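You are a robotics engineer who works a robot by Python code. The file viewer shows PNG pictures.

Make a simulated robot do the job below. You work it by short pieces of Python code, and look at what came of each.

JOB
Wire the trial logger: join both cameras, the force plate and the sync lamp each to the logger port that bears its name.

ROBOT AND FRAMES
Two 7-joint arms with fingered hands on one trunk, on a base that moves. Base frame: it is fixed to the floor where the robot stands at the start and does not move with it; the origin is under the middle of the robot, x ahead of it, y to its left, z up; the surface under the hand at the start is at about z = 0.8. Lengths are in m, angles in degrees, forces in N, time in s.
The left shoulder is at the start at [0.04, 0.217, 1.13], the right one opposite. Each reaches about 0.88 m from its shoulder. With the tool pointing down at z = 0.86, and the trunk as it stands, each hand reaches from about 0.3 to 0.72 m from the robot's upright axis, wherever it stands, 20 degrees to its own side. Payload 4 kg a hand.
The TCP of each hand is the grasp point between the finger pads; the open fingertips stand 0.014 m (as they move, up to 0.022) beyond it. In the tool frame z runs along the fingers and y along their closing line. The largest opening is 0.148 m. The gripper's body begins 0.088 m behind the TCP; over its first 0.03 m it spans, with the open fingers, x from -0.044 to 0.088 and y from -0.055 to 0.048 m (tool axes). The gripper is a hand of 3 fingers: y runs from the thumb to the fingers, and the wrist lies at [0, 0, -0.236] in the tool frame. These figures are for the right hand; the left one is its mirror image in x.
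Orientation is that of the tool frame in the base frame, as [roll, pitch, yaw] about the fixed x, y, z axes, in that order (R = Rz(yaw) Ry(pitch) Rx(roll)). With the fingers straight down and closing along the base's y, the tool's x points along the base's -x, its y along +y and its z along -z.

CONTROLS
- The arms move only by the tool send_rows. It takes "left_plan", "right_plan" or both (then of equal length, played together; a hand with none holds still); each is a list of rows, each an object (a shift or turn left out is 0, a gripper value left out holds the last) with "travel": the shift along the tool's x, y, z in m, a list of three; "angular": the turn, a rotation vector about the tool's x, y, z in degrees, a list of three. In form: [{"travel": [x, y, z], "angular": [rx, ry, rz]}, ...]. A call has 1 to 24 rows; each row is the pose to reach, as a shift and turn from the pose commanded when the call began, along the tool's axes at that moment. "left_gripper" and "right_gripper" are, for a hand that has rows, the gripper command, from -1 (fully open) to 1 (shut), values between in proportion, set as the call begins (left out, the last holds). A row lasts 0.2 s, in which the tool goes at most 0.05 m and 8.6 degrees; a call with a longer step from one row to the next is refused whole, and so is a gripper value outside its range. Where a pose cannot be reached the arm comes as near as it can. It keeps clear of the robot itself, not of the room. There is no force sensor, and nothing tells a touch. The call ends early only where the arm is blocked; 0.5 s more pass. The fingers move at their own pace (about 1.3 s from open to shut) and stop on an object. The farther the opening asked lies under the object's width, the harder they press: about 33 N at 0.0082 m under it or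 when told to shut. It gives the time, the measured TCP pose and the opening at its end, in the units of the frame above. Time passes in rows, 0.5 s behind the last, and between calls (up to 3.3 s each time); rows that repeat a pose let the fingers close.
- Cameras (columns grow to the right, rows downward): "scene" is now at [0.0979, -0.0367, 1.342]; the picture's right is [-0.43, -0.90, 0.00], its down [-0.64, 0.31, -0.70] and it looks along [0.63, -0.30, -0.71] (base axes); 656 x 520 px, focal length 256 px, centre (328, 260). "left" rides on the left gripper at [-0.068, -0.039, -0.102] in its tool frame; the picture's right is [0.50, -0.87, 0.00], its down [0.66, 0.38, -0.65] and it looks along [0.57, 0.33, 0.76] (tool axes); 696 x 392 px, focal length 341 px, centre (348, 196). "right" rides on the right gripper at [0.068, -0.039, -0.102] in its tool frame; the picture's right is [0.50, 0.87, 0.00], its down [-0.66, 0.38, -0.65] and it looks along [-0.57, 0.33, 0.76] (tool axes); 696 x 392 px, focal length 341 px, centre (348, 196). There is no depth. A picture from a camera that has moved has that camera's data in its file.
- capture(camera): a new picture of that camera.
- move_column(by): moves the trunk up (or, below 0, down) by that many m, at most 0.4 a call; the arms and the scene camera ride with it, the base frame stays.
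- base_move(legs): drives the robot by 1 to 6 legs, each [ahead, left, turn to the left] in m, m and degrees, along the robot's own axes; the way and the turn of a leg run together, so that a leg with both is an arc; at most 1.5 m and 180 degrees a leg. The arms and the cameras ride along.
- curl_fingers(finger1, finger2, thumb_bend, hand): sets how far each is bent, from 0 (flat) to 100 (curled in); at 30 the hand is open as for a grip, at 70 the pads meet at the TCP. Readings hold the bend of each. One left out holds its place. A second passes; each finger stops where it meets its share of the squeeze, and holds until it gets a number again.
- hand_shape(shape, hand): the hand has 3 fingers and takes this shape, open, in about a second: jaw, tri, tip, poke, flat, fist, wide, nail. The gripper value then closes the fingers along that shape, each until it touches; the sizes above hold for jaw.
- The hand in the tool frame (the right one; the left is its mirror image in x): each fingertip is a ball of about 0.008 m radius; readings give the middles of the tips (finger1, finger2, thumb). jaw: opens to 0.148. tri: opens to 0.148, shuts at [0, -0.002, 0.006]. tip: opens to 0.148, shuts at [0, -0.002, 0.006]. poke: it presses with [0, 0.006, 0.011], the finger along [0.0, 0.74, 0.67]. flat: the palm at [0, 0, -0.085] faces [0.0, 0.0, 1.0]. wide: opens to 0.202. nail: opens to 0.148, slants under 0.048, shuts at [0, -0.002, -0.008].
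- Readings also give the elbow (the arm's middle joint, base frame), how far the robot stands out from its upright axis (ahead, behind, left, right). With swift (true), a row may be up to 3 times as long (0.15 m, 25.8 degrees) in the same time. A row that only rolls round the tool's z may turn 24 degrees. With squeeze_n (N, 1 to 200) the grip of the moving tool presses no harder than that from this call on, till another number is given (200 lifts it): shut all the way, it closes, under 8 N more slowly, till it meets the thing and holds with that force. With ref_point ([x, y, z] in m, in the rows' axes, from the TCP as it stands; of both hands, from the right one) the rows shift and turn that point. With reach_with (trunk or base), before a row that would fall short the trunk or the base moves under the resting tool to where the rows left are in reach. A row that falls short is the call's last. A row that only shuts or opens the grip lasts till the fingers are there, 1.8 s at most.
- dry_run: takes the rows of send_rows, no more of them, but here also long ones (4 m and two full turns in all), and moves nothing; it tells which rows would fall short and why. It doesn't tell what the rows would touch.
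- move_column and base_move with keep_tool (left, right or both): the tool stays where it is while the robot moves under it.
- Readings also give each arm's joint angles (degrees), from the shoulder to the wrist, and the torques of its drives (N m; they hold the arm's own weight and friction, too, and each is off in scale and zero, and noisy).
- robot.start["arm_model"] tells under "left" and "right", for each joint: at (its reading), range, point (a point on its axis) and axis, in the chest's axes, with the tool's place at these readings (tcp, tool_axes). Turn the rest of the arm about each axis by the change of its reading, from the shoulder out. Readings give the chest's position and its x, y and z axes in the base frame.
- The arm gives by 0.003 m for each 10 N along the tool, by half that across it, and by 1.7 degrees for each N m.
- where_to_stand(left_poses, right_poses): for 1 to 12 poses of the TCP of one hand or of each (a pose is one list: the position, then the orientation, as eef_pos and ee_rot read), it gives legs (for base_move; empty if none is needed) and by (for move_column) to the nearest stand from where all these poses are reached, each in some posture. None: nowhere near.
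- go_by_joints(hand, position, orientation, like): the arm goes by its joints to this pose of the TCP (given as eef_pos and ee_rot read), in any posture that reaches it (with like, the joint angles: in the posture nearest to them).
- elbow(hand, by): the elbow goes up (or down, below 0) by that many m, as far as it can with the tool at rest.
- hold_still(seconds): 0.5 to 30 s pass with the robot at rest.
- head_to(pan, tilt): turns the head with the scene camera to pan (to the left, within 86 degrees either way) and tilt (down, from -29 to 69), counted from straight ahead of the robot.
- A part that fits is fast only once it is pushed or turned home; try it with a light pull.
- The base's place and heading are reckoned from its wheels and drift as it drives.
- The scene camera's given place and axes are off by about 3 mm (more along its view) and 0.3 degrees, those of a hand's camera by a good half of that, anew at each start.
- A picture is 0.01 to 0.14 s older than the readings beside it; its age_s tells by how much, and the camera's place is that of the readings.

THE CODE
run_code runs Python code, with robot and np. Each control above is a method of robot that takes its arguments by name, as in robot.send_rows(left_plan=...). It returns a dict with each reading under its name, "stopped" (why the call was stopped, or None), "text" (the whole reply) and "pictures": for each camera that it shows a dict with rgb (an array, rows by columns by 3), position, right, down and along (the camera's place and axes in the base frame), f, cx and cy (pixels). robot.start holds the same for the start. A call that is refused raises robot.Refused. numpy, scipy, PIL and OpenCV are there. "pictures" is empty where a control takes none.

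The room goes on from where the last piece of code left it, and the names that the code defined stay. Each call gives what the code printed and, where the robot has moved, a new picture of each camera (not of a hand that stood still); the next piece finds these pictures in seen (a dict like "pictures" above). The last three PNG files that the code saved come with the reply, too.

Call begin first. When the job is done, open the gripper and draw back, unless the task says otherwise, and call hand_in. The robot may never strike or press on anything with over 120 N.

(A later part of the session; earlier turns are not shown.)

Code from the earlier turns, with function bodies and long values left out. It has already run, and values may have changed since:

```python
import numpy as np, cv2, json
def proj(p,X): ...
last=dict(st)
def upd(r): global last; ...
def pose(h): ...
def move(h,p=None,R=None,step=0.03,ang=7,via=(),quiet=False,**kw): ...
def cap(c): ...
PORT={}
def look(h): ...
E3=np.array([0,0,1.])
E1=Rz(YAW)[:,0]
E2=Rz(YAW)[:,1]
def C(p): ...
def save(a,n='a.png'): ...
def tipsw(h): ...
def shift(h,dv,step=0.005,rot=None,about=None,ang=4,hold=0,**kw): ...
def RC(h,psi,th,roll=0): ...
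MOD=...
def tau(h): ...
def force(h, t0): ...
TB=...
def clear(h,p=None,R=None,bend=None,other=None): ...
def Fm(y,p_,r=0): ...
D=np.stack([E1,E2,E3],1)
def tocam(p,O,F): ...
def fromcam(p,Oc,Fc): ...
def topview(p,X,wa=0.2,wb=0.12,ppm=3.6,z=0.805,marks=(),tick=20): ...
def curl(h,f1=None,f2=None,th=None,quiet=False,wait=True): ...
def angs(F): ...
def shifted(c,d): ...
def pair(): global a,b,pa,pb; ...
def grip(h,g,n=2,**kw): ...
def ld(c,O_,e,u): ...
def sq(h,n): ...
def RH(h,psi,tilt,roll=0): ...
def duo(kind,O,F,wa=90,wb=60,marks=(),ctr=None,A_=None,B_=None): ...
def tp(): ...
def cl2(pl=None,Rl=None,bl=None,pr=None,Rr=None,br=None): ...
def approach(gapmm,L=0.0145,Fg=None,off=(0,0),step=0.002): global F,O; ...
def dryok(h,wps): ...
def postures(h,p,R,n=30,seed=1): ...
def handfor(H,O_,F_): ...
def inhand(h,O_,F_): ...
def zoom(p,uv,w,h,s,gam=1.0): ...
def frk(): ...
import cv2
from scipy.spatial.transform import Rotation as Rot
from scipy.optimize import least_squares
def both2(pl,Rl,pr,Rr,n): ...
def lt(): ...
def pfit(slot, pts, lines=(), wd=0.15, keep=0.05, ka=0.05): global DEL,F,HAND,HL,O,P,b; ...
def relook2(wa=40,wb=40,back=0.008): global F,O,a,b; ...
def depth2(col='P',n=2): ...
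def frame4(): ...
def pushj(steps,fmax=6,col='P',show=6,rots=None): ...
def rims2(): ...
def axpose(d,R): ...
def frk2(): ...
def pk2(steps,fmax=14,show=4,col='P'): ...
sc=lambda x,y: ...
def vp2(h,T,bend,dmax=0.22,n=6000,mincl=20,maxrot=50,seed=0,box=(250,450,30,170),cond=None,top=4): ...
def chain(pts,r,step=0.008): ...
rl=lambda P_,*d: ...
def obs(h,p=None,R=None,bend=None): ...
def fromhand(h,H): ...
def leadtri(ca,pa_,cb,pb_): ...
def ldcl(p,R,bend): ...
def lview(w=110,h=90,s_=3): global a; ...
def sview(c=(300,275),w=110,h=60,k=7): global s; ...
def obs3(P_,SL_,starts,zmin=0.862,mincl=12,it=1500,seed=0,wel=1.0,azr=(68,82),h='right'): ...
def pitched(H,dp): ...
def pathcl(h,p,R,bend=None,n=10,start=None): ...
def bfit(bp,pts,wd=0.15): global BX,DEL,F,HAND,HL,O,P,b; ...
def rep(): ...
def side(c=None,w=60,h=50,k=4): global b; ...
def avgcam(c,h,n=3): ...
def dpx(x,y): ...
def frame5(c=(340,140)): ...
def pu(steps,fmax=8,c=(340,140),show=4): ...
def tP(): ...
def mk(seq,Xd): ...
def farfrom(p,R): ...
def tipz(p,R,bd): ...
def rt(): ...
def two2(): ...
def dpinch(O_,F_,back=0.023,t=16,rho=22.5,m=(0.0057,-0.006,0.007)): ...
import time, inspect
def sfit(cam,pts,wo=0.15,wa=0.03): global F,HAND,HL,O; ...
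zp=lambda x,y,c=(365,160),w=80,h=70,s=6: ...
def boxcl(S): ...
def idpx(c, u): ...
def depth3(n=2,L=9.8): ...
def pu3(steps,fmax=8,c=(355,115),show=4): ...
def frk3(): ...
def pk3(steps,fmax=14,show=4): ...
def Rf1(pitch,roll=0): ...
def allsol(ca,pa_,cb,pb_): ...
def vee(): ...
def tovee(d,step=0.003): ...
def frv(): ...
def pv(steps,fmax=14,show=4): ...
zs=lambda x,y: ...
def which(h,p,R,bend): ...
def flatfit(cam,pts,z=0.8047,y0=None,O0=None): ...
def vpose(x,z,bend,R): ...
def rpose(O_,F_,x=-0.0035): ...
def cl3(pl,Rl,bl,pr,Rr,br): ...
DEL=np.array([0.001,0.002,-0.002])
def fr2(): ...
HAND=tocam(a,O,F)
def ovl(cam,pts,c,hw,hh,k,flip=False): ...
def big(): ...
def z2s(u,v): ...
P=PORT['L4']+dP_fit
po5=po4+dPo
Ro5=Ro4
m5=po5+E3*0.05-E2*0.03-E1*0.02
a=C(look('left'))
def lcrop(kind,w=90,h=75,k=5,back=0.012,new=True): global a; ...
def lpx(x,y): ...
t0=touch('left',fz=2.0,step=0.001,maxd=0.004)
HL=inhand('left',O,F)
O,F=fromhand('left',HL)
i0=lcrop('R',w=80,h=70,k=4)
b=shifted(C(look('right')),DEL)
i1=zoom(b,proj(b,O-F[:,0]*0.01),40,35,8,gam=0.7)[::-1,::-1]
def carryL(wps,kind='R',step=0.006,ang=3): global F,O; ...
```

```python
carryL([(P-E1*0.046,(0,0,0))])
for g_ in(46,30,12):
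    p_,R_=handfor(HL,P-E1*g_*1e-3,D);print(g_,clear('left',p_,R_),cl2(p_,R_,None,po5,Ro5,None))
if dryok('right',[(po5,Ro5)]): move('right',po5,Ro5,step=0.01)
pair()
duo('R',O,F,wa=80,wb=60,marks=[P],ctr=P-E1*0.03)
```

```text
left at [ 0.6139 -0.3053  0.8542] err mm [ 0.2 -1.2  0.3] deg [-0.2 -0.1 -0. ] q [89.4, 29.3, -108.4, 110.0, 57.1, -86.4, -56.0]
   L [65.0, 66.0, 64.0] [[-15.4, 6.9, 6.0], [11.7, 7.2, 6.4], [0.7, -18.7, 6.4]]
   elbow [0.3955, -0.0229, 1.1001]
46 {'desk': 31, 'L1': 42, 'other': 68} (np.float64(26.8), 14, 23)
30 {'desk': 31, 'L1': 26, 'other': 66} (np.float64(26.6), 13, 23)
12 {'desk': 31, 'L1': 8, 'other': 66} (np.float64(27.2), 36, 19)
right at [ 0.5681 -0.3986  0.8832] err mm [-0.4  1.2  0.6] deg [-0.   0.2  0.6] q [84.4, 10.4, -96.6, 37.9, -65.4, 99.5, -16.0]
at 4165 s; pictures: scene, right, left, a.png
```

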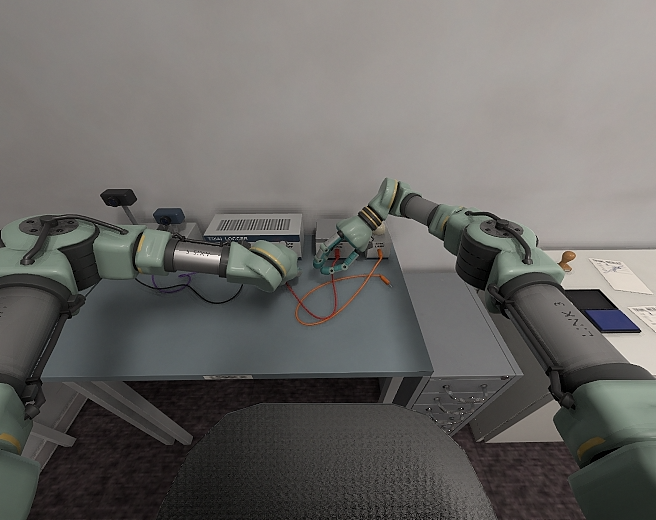

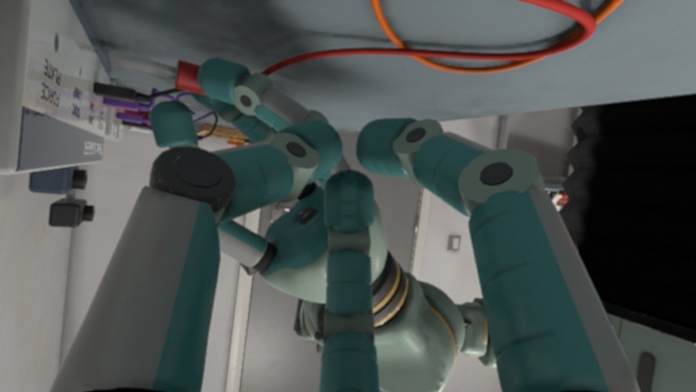

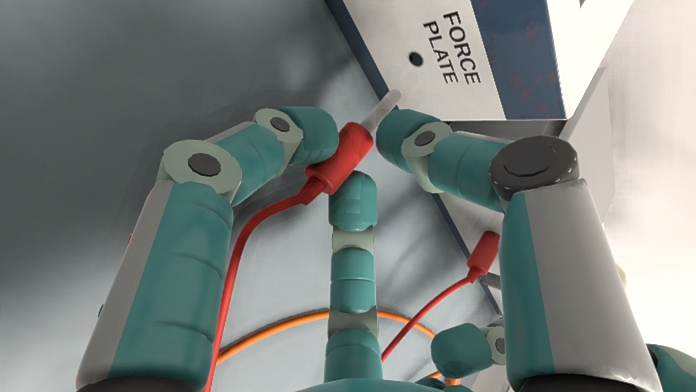

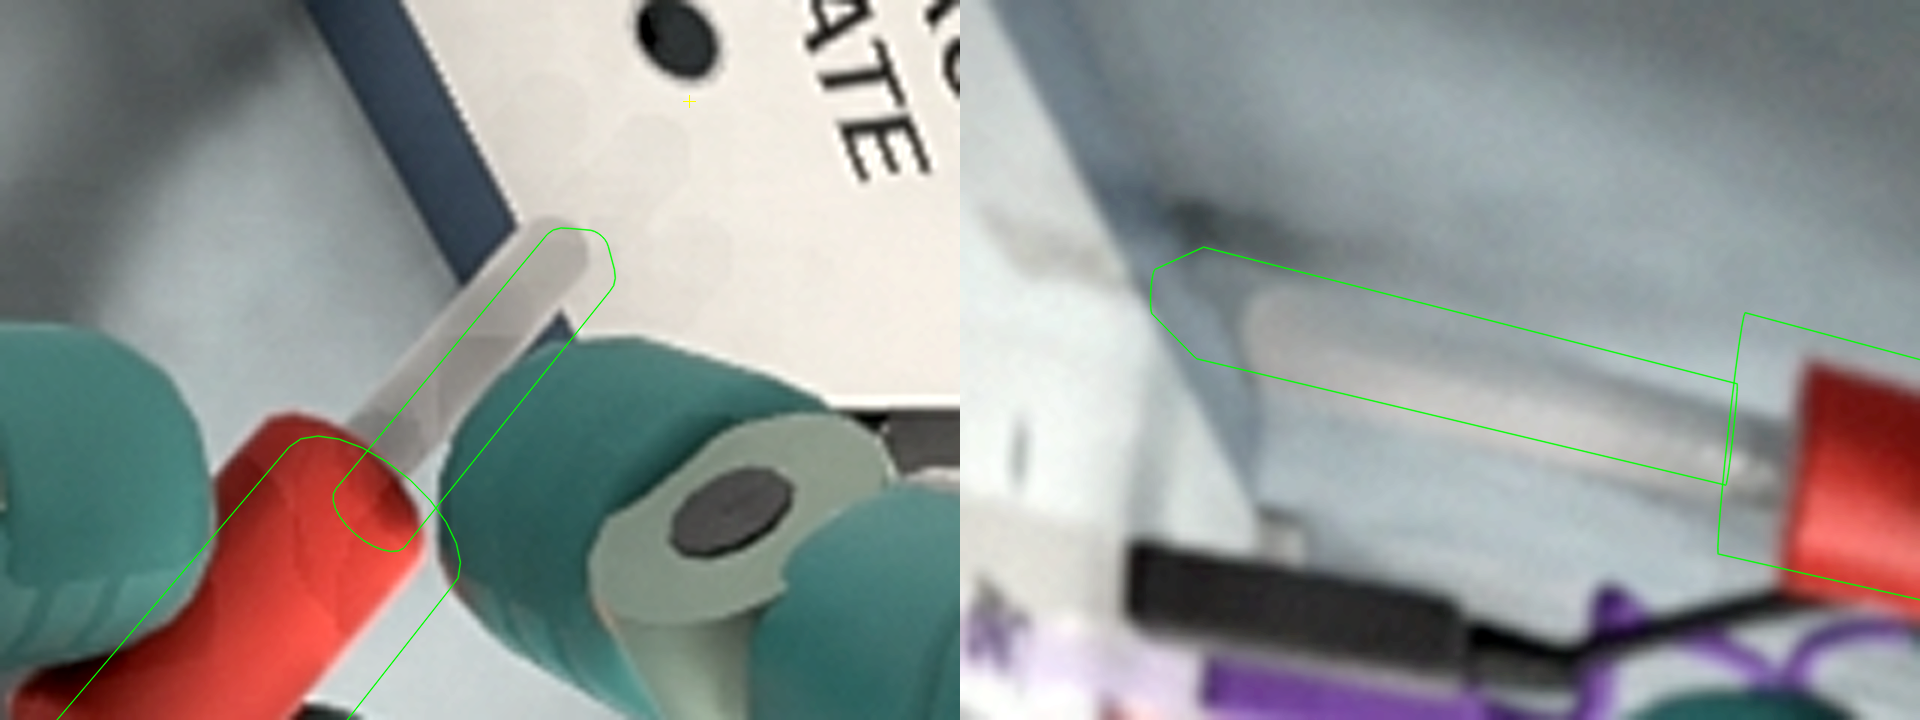

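```python
def rfit(port,pts,lines=(),L=0.03,wd=0.15,keep=0.05,ka=0.05):
    global O,F,P,b,DEL,HAND,HL
    a0=angs(F);O0=O.copy()
    S=[dpx(*t[:2]) for t in port];U=[(dpx(*t[:2]),np.array([t[2],0,0])*1e-3,t[3] if len(t)>3 else 1) for t in pts];Ls=[dpx(*t[:2]) for t in lines]
    def res(x):
        cs={'a':a,'b':shifted(b,x[:3]*1e-3)};P_=P+x[3:6]*1e-3;O_=O0+x[6:9]*1e-3;F_=Fm(x[9],x[10],0);r=[]
        for (c,u) in S: r.append(proj(cs[c],P_)-u)
        for (c,u),X,w_ in U: r.append(w_*(proj(cs[c],O_+F_@X)-u))
        for (c,u) in Ls: r.append([1.5*ld(cs[c],O_,F_[:,0],u)])
        r+=[x[:3]*wd,x[3:6]*0.05,x[6:9]*keep,(x[9:]-a0[:2])*ka];return np.concatenate(r)
    s_=least_squares(res,np.r_[np.zeros(9),a0[:2]]);x=s_.x
    DEL=DEL+x[:3]*1e-3;b=shifted(b,x[:3]*1e-3);P=P+x[3:6]*1e-3;O=O0+x[6:9]*1e-3;F=Fm(x[9],x[10],0);HAND=tocam(a,O,F);HL=inhand('left',O,F)
    print('res',np.round(s_.fun[:-11],1),'\nd',np.round(x[:3],1),'dP',np.round(x[3:6]@D,1),'dO',np.round(x[6:9]@D,1),'yp',np.round(x[9:],1),'tip rel port',np.round((O+F[:,0]*L-P)@D*1e3,1))
    print('left tips',np.round((tipsw('left')-O)@F*1e3,1).tolist())
a=avgcam(a,'left');b=avgcam(b,'right')
duo('',O,F,wa=96,wb=96,marks=[P],ctr=P-E1*0.034)
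```

```text
at 4165 s; pictures: a.png
```

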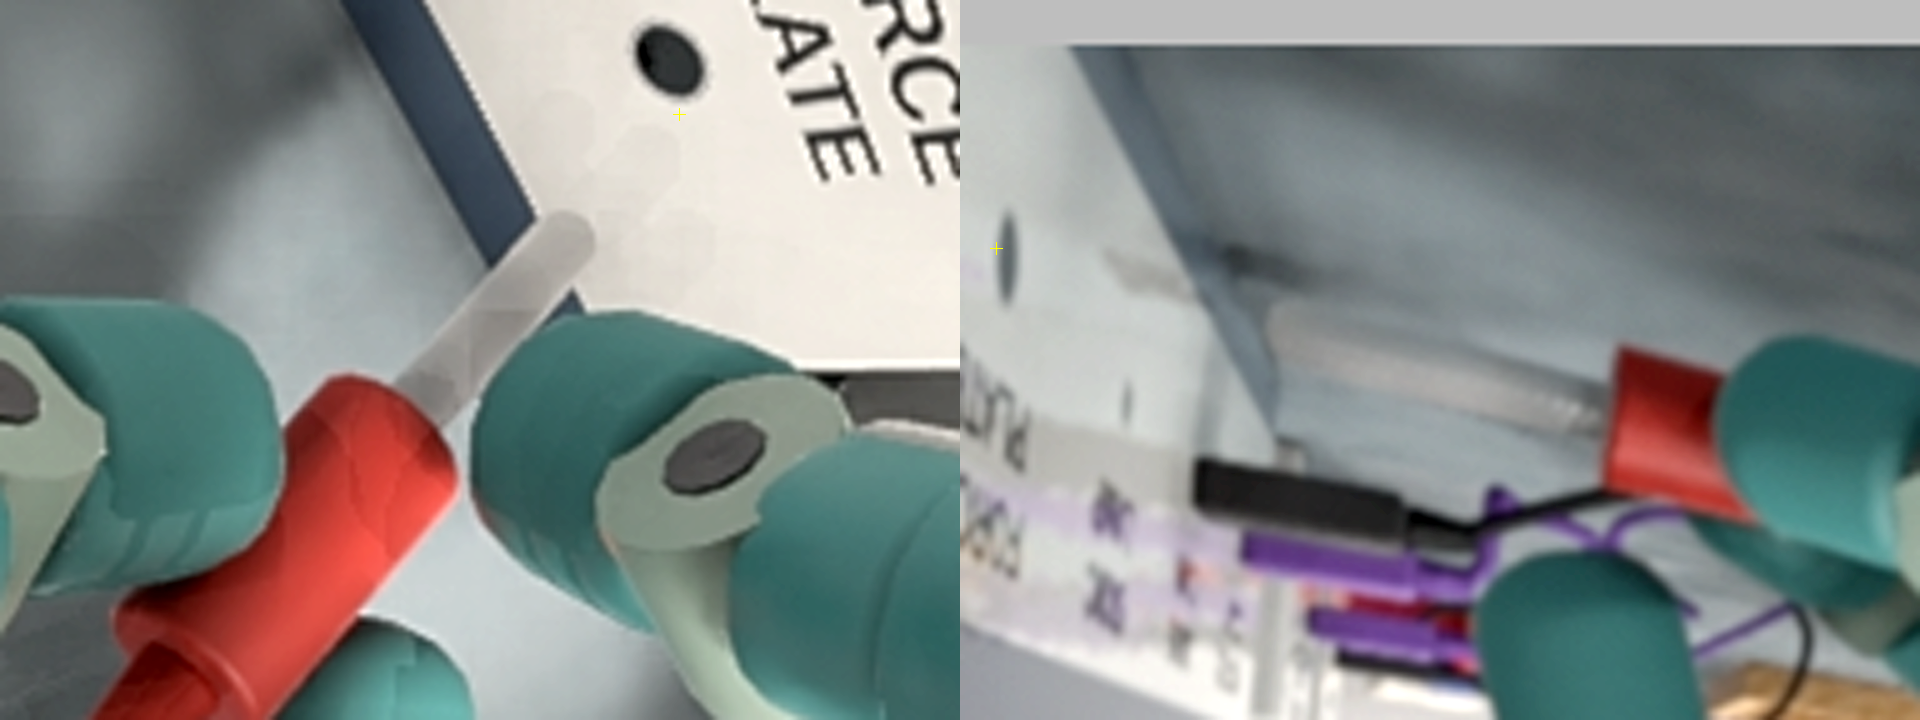

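```python
rfit([(670,61),(1008,256)],[(565,242,26.85),(390,434,-0.3),(183,665,-27.5,0.7),(1268,327,30,0.6),(1612,418,0)],lines=[(1400,361),(1550,400)])
duo('R',O,F,wa=96,wb=96,marks=[P],ctr=P-E1*0.034)
```

```text
res [ 0.2 -0.1  0.1 -0.1  0.  -0.2 -0.3  0.5  0.1 -0.3 -0.3 -0.2  0.1 -0.1  0.   0.2] 
d [ 3.9 -0.5 -1.4] dP [ 3.8  3.3 -1.8] dO [-0.1  3.1 -0.5] yp [-3.  -0.6] tip rel port [-19.6  -3.    1.2]
left tips [[-17.8, 11.1, 0.5], [-16.3, -16.0, 0.3], [0.2, -3.9, 19.6]]
at 4165 s; pictures: a.png
```

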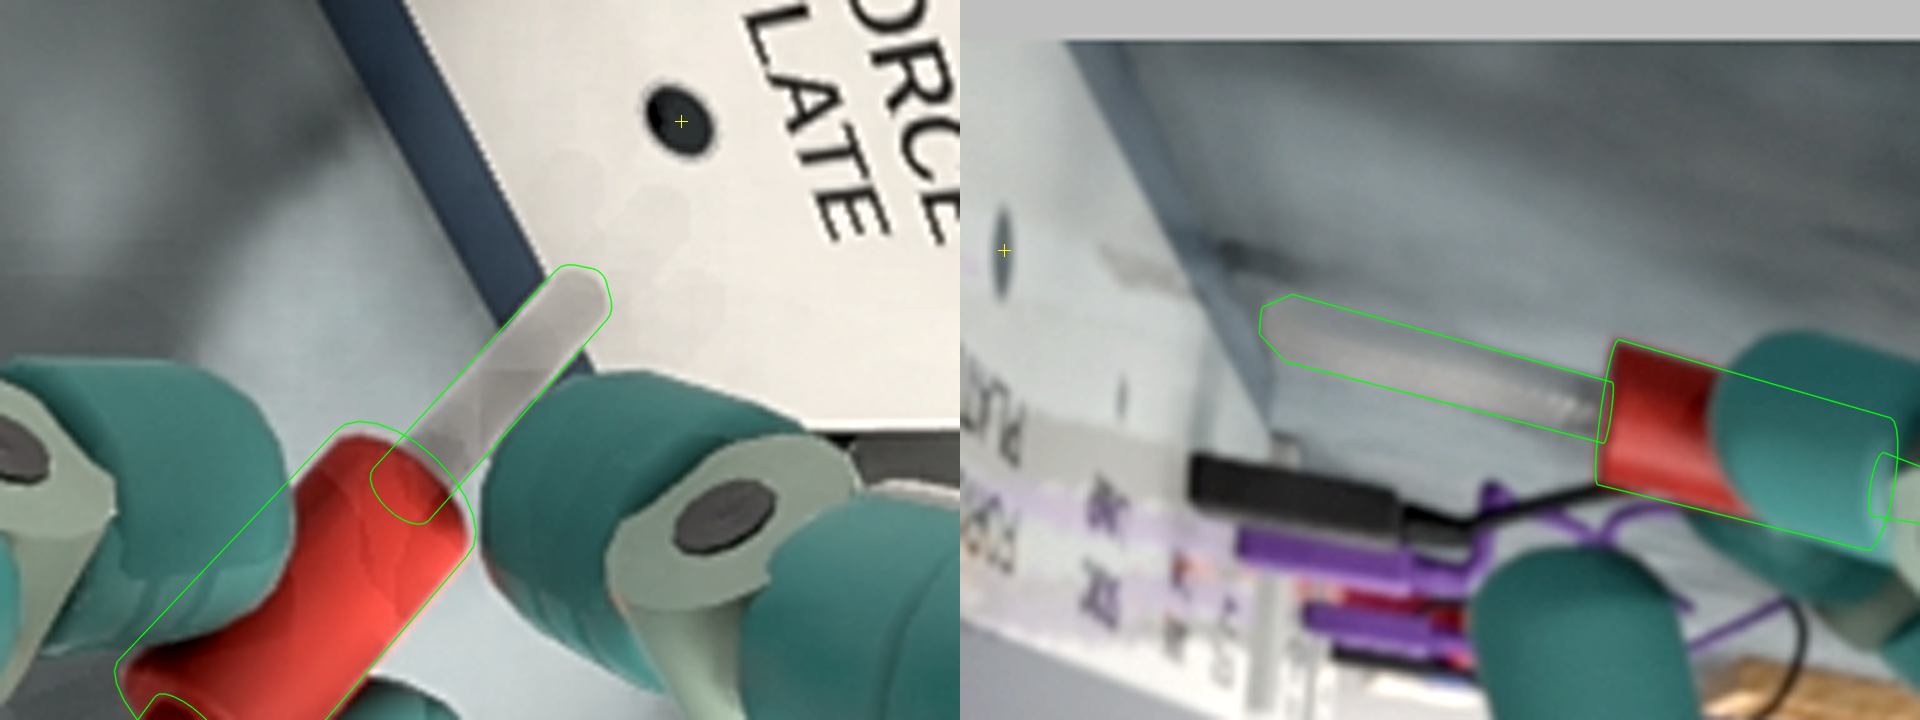

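```python
def rlook(kind='R',wa=60,wb=60,back=0.014):
    global a,b,O,F
    a=avgcam(C(look('left')),'left',2); b=avgcam(b,'right',2); O,F=fromcam(a,*HAND); duo(kind,O,F,wa=wa,wb=wb,marks=[P],ctr=P-E1*back)
approach(4,L=0.03,Fg=D)
rlook('R',80,80,0.02)
```

```text
move [15.6  3.  -1.2] [-0.  -0.6  3. ]
at 4167 s; pictures: scene, left, a.png
```

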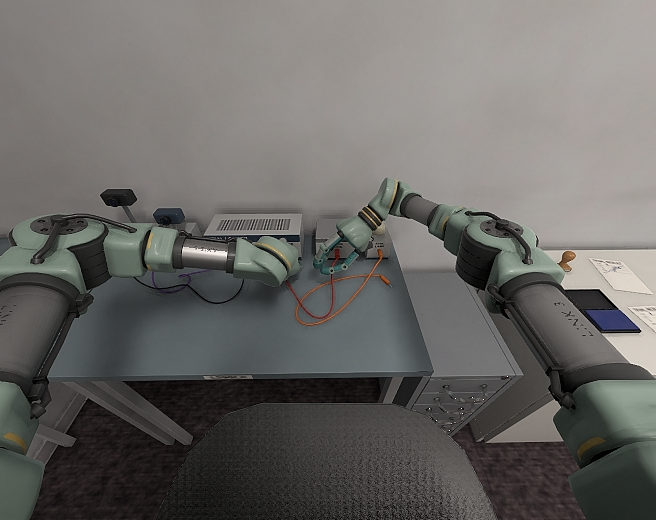

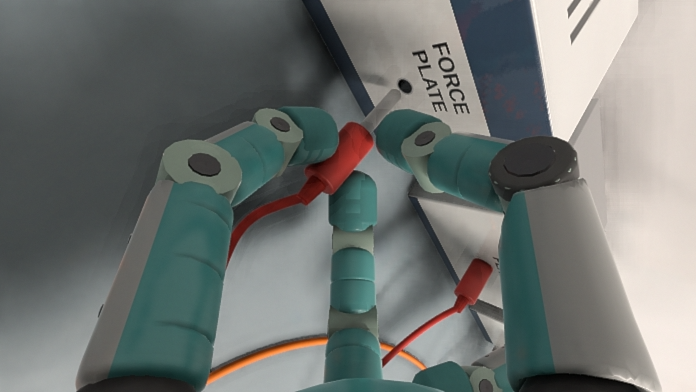

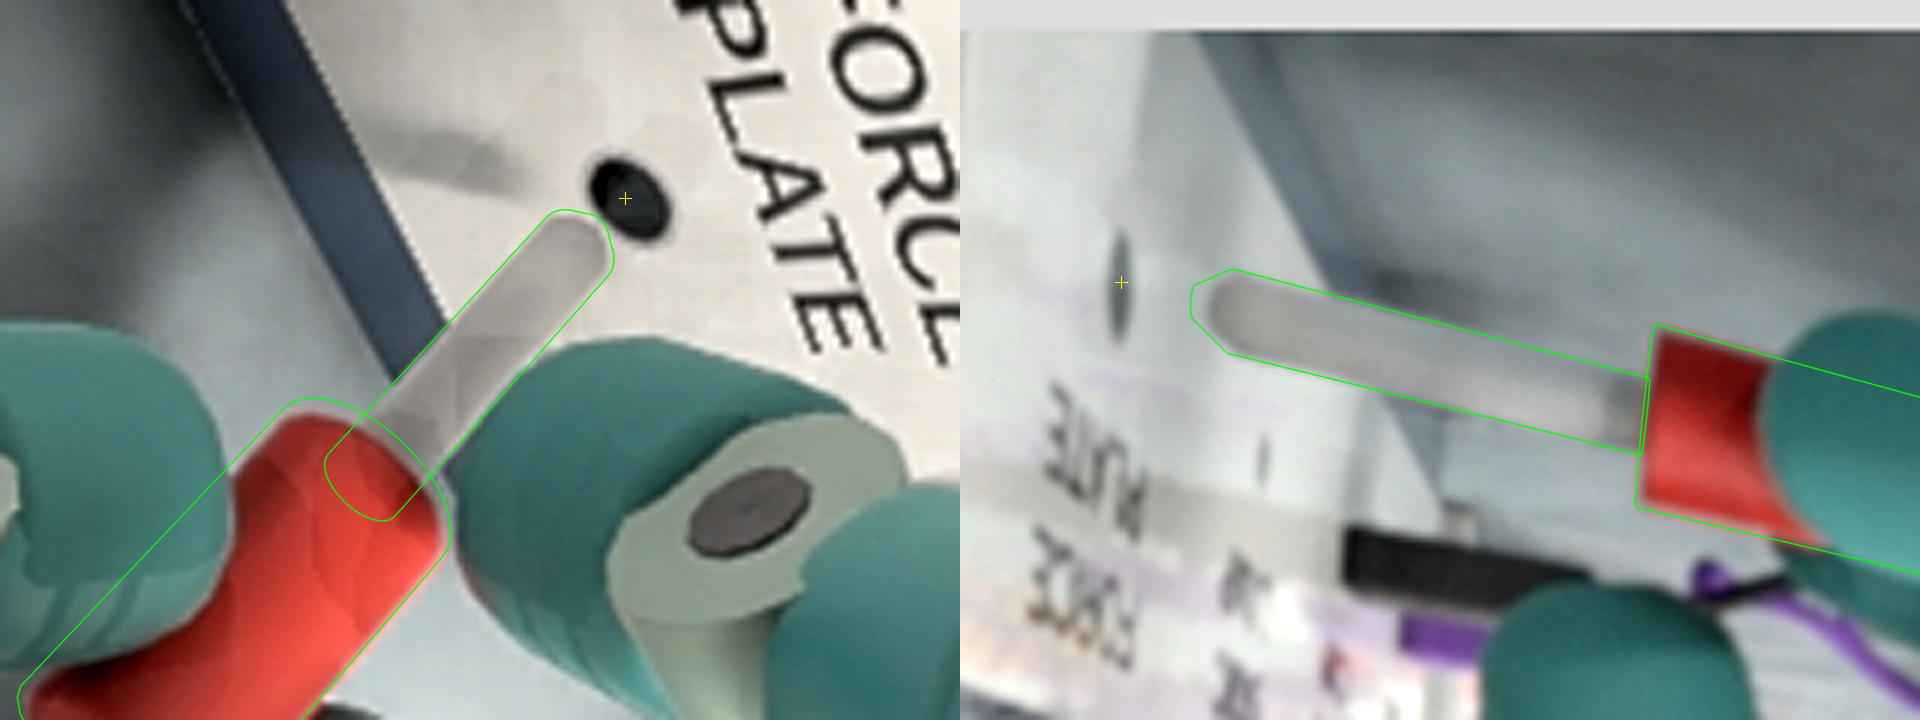

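```python
MOD['R']['L']=0.029
rfit([(630,199),(1120,284)],[(570,252,25.9),(361,485,-0.5),(1207,310,29,0.8),(1652,415,0)],lines=[(1400,354)],L=0.029,ka=0.2)
approach(0.5,L=0.029)
rlook('R',48,48,0.008)
```

```text
res [ 0.2 -0.1  0.1 -0.1 -0.1  0.2  0.  -0.   0.2 -0.1 -0.2 -0.1  0.2] 
d [ 1.6  3.6 -0.9] dP [ 0.4 -0.4  0.1] dO [ 0.8 -0.2 -0.3] yp [0.7 0.5] tip rel port [-5.   0.9  0.1]
left tips [[-18.3, 14.2, 0.4], [-17.3, -12.9, 0.1], [-0.2, -1.1, 19.2]]
move [ 4.5 -0.9 -0.1] None
at 4169 s; pictures: scene, left, a.png
```

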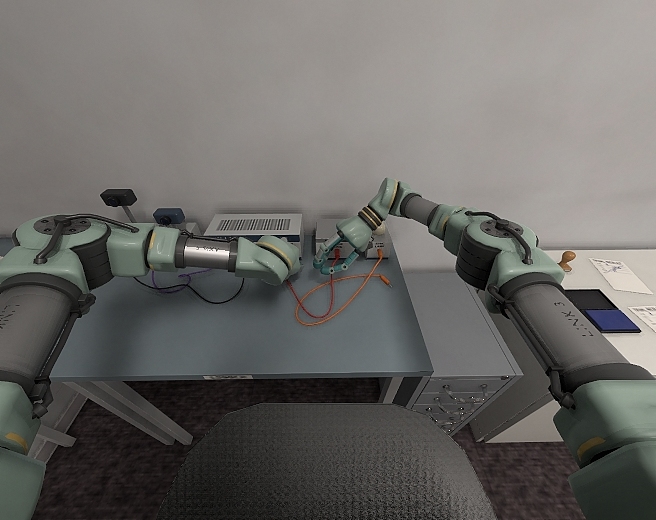

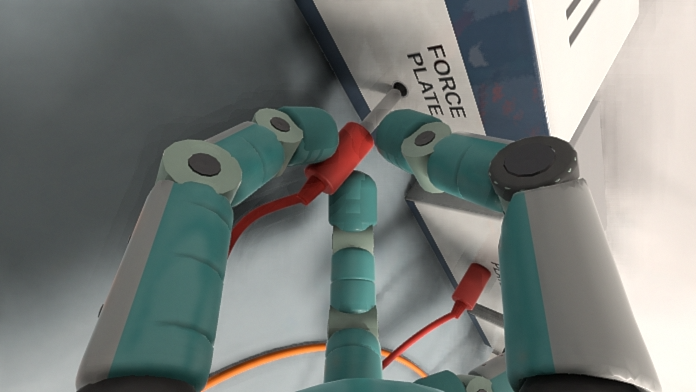

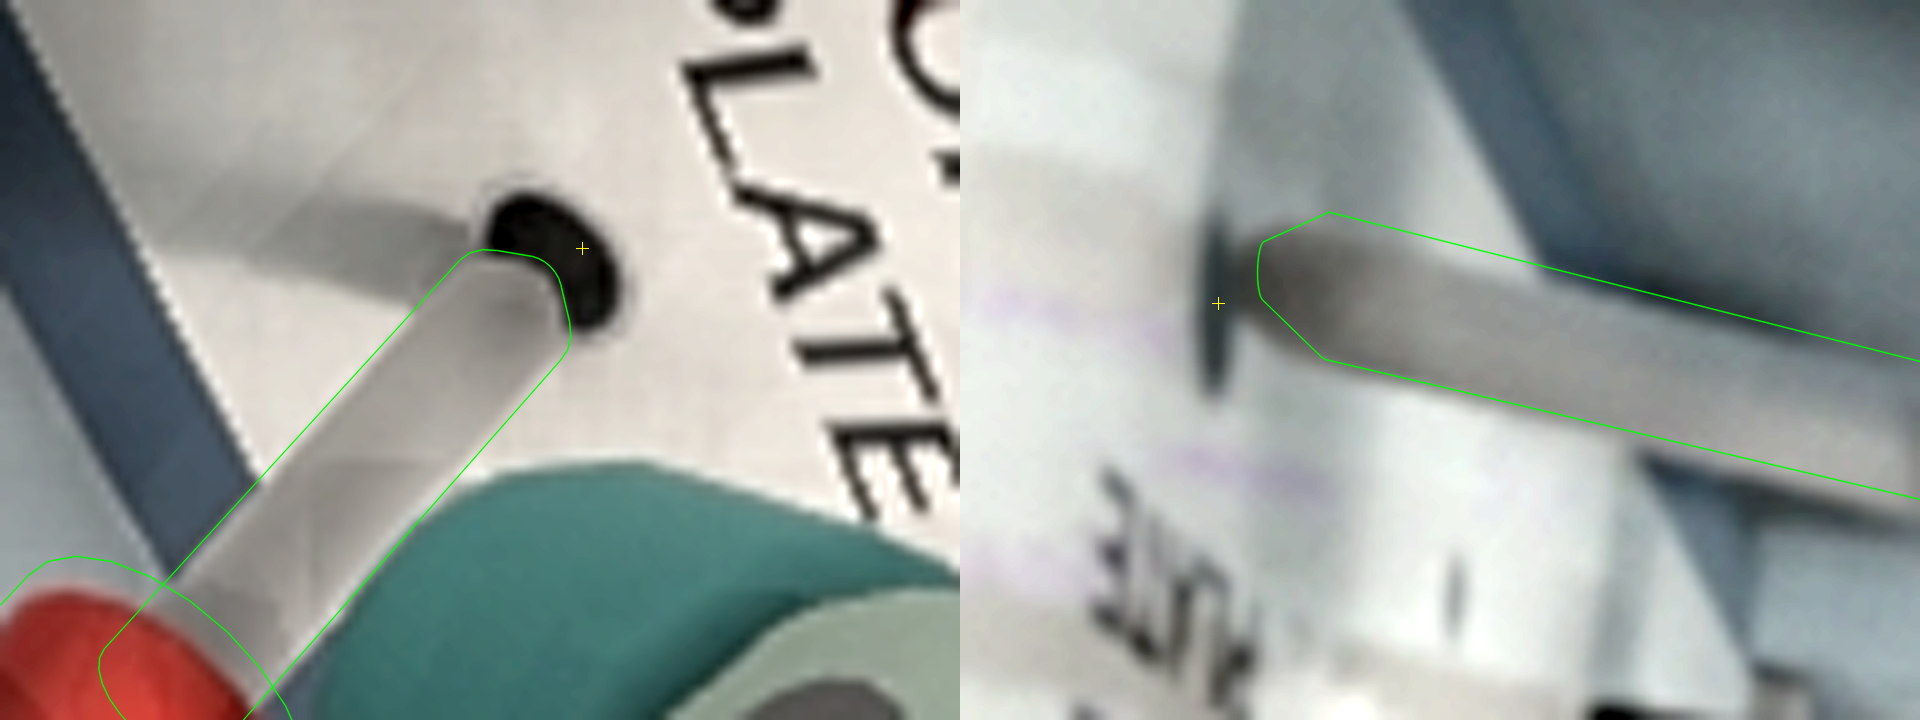

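```python
import traceback,linecache,re
TW=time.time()
def mosaic(rows,W=1900):
    out=[]
    for r_ in rows:
        if not len(r_): continue
        H=max(i.shape[0] for i in r_)
        im=np.hstack([np.pad(i,((0,H-i.shape[0]),(0,0),(0,0))) for i in r_])
        if im.shape[1]>W: im=cv2.resize(im,(W,int(H*W/im.shape[1])),interpolation=cv2.INTER_AREA)
        out.append(np.pad(im,((0,2),(0,W-im.shape[1]),(0,0))))
    return np.vstack(out)
try:
    fn_=rfit.__code__.co_filename
    cells=[(k,''.join(v[2])) for k,v in list(linecache.cache.items()) if len(v)==4 and re.sub(r'\d+','',k)==re.sub(r'\d+','',fn_)]
    cells.sort(key=lambda c:[int(x) for x in re.findall(r'\d+',c[0])])
    i0_=next(i for i,c in enumerate(cells) if 'def ondesk' in c[1]);i1_=next(i for i,c in enumerate(cells) if 'def orth' in c[1])
    LN=[]
    for i in range(max(0,i0_-2),i1_+1):
        ls=[];indef=False
        for l in cells[i][1].split('\n'):
            if l.startswith('def '): indef=True;continue
            if indef and l.startswith(' '): continue
            indef=False
            if l.strip() and not l.startswith('save('): ls.append(l.strip())
        t_='[%d] '%i+' | '.join(ls);LN+=[t_[k:k+205] for k in range(0,len(t_),205)]
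    print('own pieces',len(cells),i0_,i1_,len(LN));LN=LN[-150:];nn=(len(LN)+1)//2
    for j in range(2):
        im=np.full((nn*19+10,1900,3),255,np.uint8)
        for k,l in enumerate(LN[j*nn:(j+1)*nn]): cv2.putText(im,l,(3,16+19*k),0,0.5,(0,0,0),1,cv2.LINE_AA)
        save(im,'h%d.png'%j)
except Exception: print(traceback.format_exc()[-300:])
def cmx(s_,col):
    s_=s_.astype(np.float32);R_,G_,B_=s_[...,0],s_[...,1],s_[...,2]
    d=R_-B_;h=(G_-B_)/np.maximum(d,1);m=np.clip((d/np.maximum(R_,40)-0.1)/0.4,0,1)
    return m*(h<0.24) if col=='R' else m*((h>=0.24)&(h<0.68))
def sampb(im,X):
    U=(proj(b,X)-0.5).astype(np.float32)
    return cv2.remap(im,U[:,0][None].copy(),U[:,1][None].copy(),cv2.INTER_LINEAR)[0]
def rimg(n=2): return np.mean([cap('right')['rgb'].astype(np.float32) for _ in range(n)],0)
def rcrop(im,k=2,w=95,h=40,back=0.03):
    r_=dict(b);r_['rgb']=np.clip(im,0,255).astype(np.uint8)
    return np.ascontiguousarray(zoom(r_,proj(b,P-E1*back),w,h,k,gam=0.7)[::-1,::-1])
FRS=[];LFS=[];BIG=[]
def gapX(col,rb,tag='',zs=(-2,0,2)):
    im=rimg(1);gs=np.arange(1.5,-45,-0.1);vals=[]
    for z_ in zs:
        ab=cmx(sampb(im,P+np.outer(gs,E1)*1e-3-E2*rb*1e-3+E3*z_*1e-3),col)>0.5
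        k=next((k for k in range(len(ab)-22) if ab[k:k+22].all()),None)
        if k is not None: vals.append(-gs[k])
    g=float(np.median(vals)) if vals else float('nan')
    fr=rcrop(im);cv2.putText(fr,'%s %.1f'%(tag,g),(4,16),0,0.55,(255,255,0),1);FRS.append(fr)
    return g
def tailz(xmm,col,wmin,wmax):
    zs=np.arange(-24,20,0.2);ab=np.r_[0,cmx(sampb(rimg(),P+E1*xmm*1e-3+np.outer(zs,E3)*1e-3),col)>0.5,0].astype(int)
    st,en=np.where(np.diff(ab)==1)[0],np.where(np.diff(ab)==-1)[0]
    c=[((zs[i]+zs[j-1])/2,(j-i)*0.2) for i,j in zip(st,en) if wmin<(j-i)*0.2<wmax]
    return min(c,key=lambda t:abs(t[0]))[0] if c else None
def lsnap(): LFS.append(zoom(cap('left'),(352,140),118,100,2,gam=0.8))
def shv(d,step=0.0015,hold=1):
    global VCM
    d=np.array(d,float);r=shift('left',D@d*1e-3,step=step,hold=hold);VCM=VCM+d;return r
def pushrun(col,rb,step,n,fmax,stop,tag,kl=0.15):
    lat_=np.zeros(2);out=[]
    for i in range(n):
        r=shv(np.r_[step,lat_]);F_=force('left',t0);g=gapX(col,rb,tag)
        out.append('(%.0f g%.1f F%.0f,%.0f,%.0f)'%(VCM[0],g,*F_))
        lat_=np.clip(kl*np.sign(F_[1:])*np.maximum(np.abs(F_[1:])-1.5,0),-0.5,0.5)
        if r.get('stopped') or -F_[0]>fmax or np.linalg.norm(F_[1:])>10 or stop(g,-F_[0]): break
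    print(tag,' '.join(out),np.round(VCM,1));lt();lsnap();return g,-F_[0]
VTL=np.array([0,0.0057,0.0062])
def pitchup(angles,bend):
    p_,R_=pose('left');c=p_+R_@VTL
    for an in angles:
        Q=Rot.from_rotvec(-np.radians(an)*E2).as_matrix();pf,Rf=c+Q@(p_-c),Q@R_
        if cl2(pf,Rf,bend)[0]>6 and clear('left',pf,Rf,bend)['desk']>8 and dryok('left',[(pf,Rf)]):
            shift('left',[0,0,0],step=0.004,rot=-an*E2,about=c,ang=2.5,hold=1);print('pitched by',an);return an
    return 0
REDOK=False
try:
    rfit([(553,263),(1215,303)],[(507,316,25.9),(1238,272,29,0.8)],lines=[(1400,316),(1800,422),(235,625)],L=0.029,ka=0.6,wd=0.3)
    p_,R_=pose('left');VCM=(p_+R_@VTL-P)@D*1e3
    tip_=(O+F[:,0]*0.029-P)@D*1e3;assert np.abs(tip_[1:]).max()<3.5
    shv([0,-tip_[1],-tip_[2]])
    x0_=VCM[0];g0_=gapX('R',7,'start');assert 26<g0_<33,g0_
    t0=tau('left')
    g_,f_=pushrun('R',7,1.3,16,10.5,lambda g,f: not(g>11) or VCM[0]-x0_>18 or (VCM[0]-x0_)-(g0_-g)>6.5 or (g0_-g<2 and f>7),'pinch')
    if g_>19.5 and g0_-g_>3.5 and VCM[0]-x0_<17:
        sq('left',25);curl('left',68.6,68.6,65.3,quiet=True)
        g_,f_=pushrun('R',7,1.2,10,17,lambda g,f: not(g>14) or VCM[0]-x0_>19.5 or (VCM[0]-x0_)-(g0_-g)>10,'pinch2')
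    assert g_<=22,'too shallow to let go'
    shv([-float(np.clip(0.25*f_,0.5,3)),0,0]);curl('left',62,62,None,quiet=True)
    g1_=gapX('R',7,'free');assert abs(g1_-g_)<3,g1_
    shv([-(g1_+39)-VCM[0],0,0],step=0.004)
    pitchup((25,18,10),(62,62,64))
    zt_=tailz(-(g1_+17),'R',10,19);print('tail z',zt_);zt_=float(np.clip(-1 if zt_ is None else zt_*(g1_+28)/(g1_+17),-6,2))
    shv([0,-VCM[1],zt_-1.5-VCM[2]])
    sq('left',25);curl('left',68.2,68.2,65.5,quiet=True);lsnap()
    g1_=gapX('R',7,'vee');assert g1_<24,g1_
    t0=tau('left')
    g_,f_=pushrun('R',7,1.5,36,24,lambda g,f: VCM[0]>-20.5 or (g<1.2 and f>15),'vee')
    shv([-11,0,0],step=0.002);g_=gapX('R',7,'rest');print('gap at rest',g_)
    curl('left',60,60,60,quiet=True);shv([-12,0,3],step=0.004);shv([-10,0,42],step=0.008)
    g_=gapX('R',7,'clear')
    if 1.3<g_<24:
        grip('left',1.0,n=8,squeeze_n=33)
        shv([-(g_+60)-VCM[0],-VCM[1],0],step=0.006);shv([0,0,-4.5-VCM[2]],step=0.005)
        t0=tau('left')
        g_,f_=pushrun('R',7,1.5,36,25,lambda g,f: VCM[0]>-36 or (g<1.2 and f>15),'knob')
        shv([-20,0,2],step=0.004);shv([-8,0,42],step=0.008);g_=gapX('R',7,'clear')
    BIG.append(rcrop(rimg(3),k=5,w=64,h=45,back=0.02));print('final gap',g_)
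    REDOK=bool(g_<1.6)
except Exception: print(traceback.format_exc()[-500:]);BIG.append(rcrop(rimg(3),k=4,w=80,h=55,back=0.03));lsnap()
def oness(im,col='O'):
    im=im.astype(np.float32);R_,G_,B_=im[...,0],im[...,1],im[...,2]
    h=(G_-B_+4)/np.maximum(R_-B_+15,1);m=np.clip((R_-B_+5)/(0.78*np.maximum(R_,60)),0,1)*(R_-B_>12)
    return (m*((h>0.22)&(h<0.66)) if col=='O' else m*(h<=0.22)).astype(np.float32)
def rectv(cam,X0,wa,wb,ppm,z):
    ii,jj=np.mgrid[0:int(2*wa*ppm),0:int(2*wb*ppm)]
    X=np.r_[X0[:2],z]+((wa-(ii+.5)/ppm)[...,None]*E1+(wb-(jj+.5)/ppm)[...,None]*E2)*1e-3
    U=(proj(cam,X.reshape(-1,3))-0.5).reshape(ii.shape+(2,)).astype(np.float32)
    return cv2.remap(cam['rgb'],U[...,0].copy(),U[...,1].copy(),cv2.INTER_CUBIC),X
def findplug(cam,X0,wa=60,wb=60,ppm=1.0,z=0.8065,yaws=range(-180,180,6)):
    im,X=rectv(cam,X0,wa,wb,ppm,z);m=oness(im);k=int(34*ppm);ii,jj=np.mgrid[-k:k+1,-k:k+1];e1=-ii/ppm;e2=-jj/ppm;best=(-9,)
    for y in yaws:
        c,s_=np.cos(np.radians(y)),np.sin(np.radians(y));x=e1*c+e2*s_-14;l=np.abs(-e1*s_+e2*c)
        K=1.0*((x>-28)&(x<0)&(l<5.2))+0.7*((x>-38)&(x<=-28)&(l<2.5))-0.5*((x>-28)&(x<0)&(l>8.5)&(l<12))-1.0*((x>3)&(x<16)&(l<5))
        S=cv2.filter2D(m,-1,(K/(28*10.4*ppm*ppm)).astype(np.float32),borderType=cv2.BORDER_CONSTANT);i,j=np.unravel_index(S.argmax(),S.shape)
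        if S[i,j]>best[0]: best=(float(S[i,j]),X[i,j],y)
    F_=Fm(best[2],0);return best[1]+F_[:,0]*0.014,F_,best[0]
SCN=[]
try:
    if REDOK:
        shift('left',-E1*0.02+E3*0.09+E2*0.11,step=0.02)
        move('right',m5,Ro5,step=0.015,quiet=True);shift('right',E3*0.07-E1*0.02-E2*0.04,step=0.02)
        r=upd(robot.base_move(legs=[[0,0.064,0]]));print(r.get('stopped'),last['robot x, y, heading'])
    s=cap('scene');s['rgb']=np.mean([cap('scene')['rgb'].astype(np.float32) for _ in range(3)],0).astype(np.uint8)
    Os_,Fs_,sc_=findplug(s,np.array([0.53,-0.40]),95,230);print('orange',np.round(Os_,3),np.round(angs(Fs_)),round(sc_,2))
    SCN.append(topview(s,np.array([0.55,-0.36,0.8]),0.26,0.17,2.4,z=0.803,tick=50,marks=[Os_]+[PORT[n] for n in('L2','L3','L4','FP','SL')]))
    print('TB',np.round(TB[:,0]).tolist(),np.round(TB[:,3:]*1e3).astype(int).tolist())
    for nm,h_,R_,X_ in(('hook0','left',RH('left',105,110),(0.48,-0.42,0.84)),('hook1','left',RH('left',105,110),(0.47,-0.23,0.84)),('pick','left',RH('left',-70,42),(0.525,-0.27,0.815)),('press','right',RC('right',110,48),(0.535,-0.30,0.815))):
        print(nm,[(np.round(q_).astype(int).tolist(),round(float(e_[2]),2)) for q_,m_,e_ in postures(h_,np.array(X_),R_,n=14) if m_>4 and e_[2]>0.93][:3])
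except Exception: print(traceback.format_exc()[-500:])
sel=[FRS[i] for i in np.unique(np.linspace(0,len(FRS)-1,min(15,len(FRS))).astype(int))] if FRS else []
save(mosaic([sel[:5],sel[5:10],sel[10:],LFS[-4:],SCN+BIG]),'a.png')
print('REDOK',REDOK,pose('left')[0],last['left_joint angles'],pose('right')[0],last['right_joint angles'],'wall',round(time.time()-TW),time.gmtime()[3:5])
```

```text
own pieces 992 124 203 146
res [ 0.5 -0.3  0.4 -0.4 -0.4  0.3 -0.5  0.3  0.4 -0.3  0.1] 
d [-0.5  0.  -0.9] dP [-0.6 -0.1 -1.1] dO [ 0.5 -0.2  0.1] yp [ 0.6 -0.3] tip rel port [-0.4 -0.5 -1. ]
left tips [[-18.6, 13.1, 0.7], [-17.5, -14.0, 0.5], [-0.8, -2.2, 19.8]]
pinch (-45 g28.1 F-2,0,1) (-44 g26.9 F-2,0,1) (-43 g25.1 F-3,1,2) (-41 g24.0 F-1,1,0) (-40 g22.8 F-1,0,1) (-39 g20.7 F-0,0,-0) (-37 g19.8 F-1,1,0) (-36 g19.3 F-3,1,0) (-35 g18.6 F-4,1,1) (-33 g18.1 F-3,1,1) (-32 g18.3 F-4,1,2) (-31 g18.3 F-3,1,0) (-30 g18.3 F-4,1,2) (-28 g18.1 F-3,1,2) [-28.3  -2.8   2. ]
   L [65.0, 67.0, 64.0] [[-13.9, 8.6, 5.9], [11.8, 9.2, 6.8], [0.7, -18.7, 6.4]]
pitched by 25
tail z -0.3000000000000842
vee (-56 g18.4 F1,-0,-1) (-54 g18.5 F1,-0,-1) (-53 g18.5 F0,-0,0) (-51 g18.3 F-2,-1,0) (-50 g17.4 F-4,-0,0) (-48 g16.7 F-4,-0,0) (-47 g13.9 F-4,1,0) (-45 g12.8 F-3,-0,-0) (-44 g11.6 F-4,-1,0) (-42 g11.0 F-2,0,0) (-41 g10.5 F-6,0,0) (-39 g10.1 F-6,1,0) (-38 g9.3 F-9,1,2) (-36 g9.2 F-11,1,2) (-35 g8.1 F-15,2,1) (-33 g7.7 F-13,4,1) (-32 g4.5 F-13,3,1) (-30 g3.0 F-12,3,2) (-29 g0.4 F-12,3,1) (-27 g-0.2 F-14,3,2) (-26 g-1.3 F-13,2,2) (-24 g-1.5 F-10,2,-0) (-23 g-1.5 F-14,3,1) (-21 g-1.5 F-16,-2,3) [-21.4   1.7  -1.6]
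   L [66.0, 70.0, 65.0] [[-13.7, 6.4, 6.1], [7.4, 6.9, 4.1], [0.0, -17.3, 5.7]]
gap at rest -0.29999999999999893
final gap -0.19999999999999885
None [-0.011, -0.2873, -5.9]
orange [ 0.556 -0.579  0.806] [-150.   -0.    0.] 1.01
TB [0.0, 30.0, 45.0, 55.0, 66.0, 80.0, 100.0] [[95, -30, 112, -14], [77, -16, 82, 6], [64, -12, 55, 6], [50, -10, 36, 6], [32, -8, 15, 6], [13, -14, -8, -8], [-3, -32, -24, -43]]
hook0 [([76, 12, -79, 93, -133, 94, 157], 1.03), ([78, 12, -82, 93, 104, -91, 33], 1.04)]
hook1 [([71, 41, -74, 113, -128, 95, 147], 1.02), ([76, 42, -80, 113, 108, -89, 22], 1.04)]
pick [([92, 42, -120, 105, 105, -17, 164], 1.1), ([66, 46, -81, 105, -107, 46, -29], 1.0)]
press [([64, 13, -62, 61, 132, -95, 135], 0.97), ([97, 7, -142, 61, -154, -64, 85], 1.13), ([73, 16, -81, 61, -83, 82, -101], 1.01)]
REDOK True [ 0.6191 -0.128   0.9846] [97.4, 48.8, -111.8, 128.9, 36.0, -94.5, -46.4] [ 0.5299 -0.4062  1.0035] [96.4, 28.0, -94.8, 63.0, -63.0, 99.3, -3.4] wall 196 (11, 37)
at 4222 s; pictures: scene, right, left, h0.png, h1.png, a.png
```

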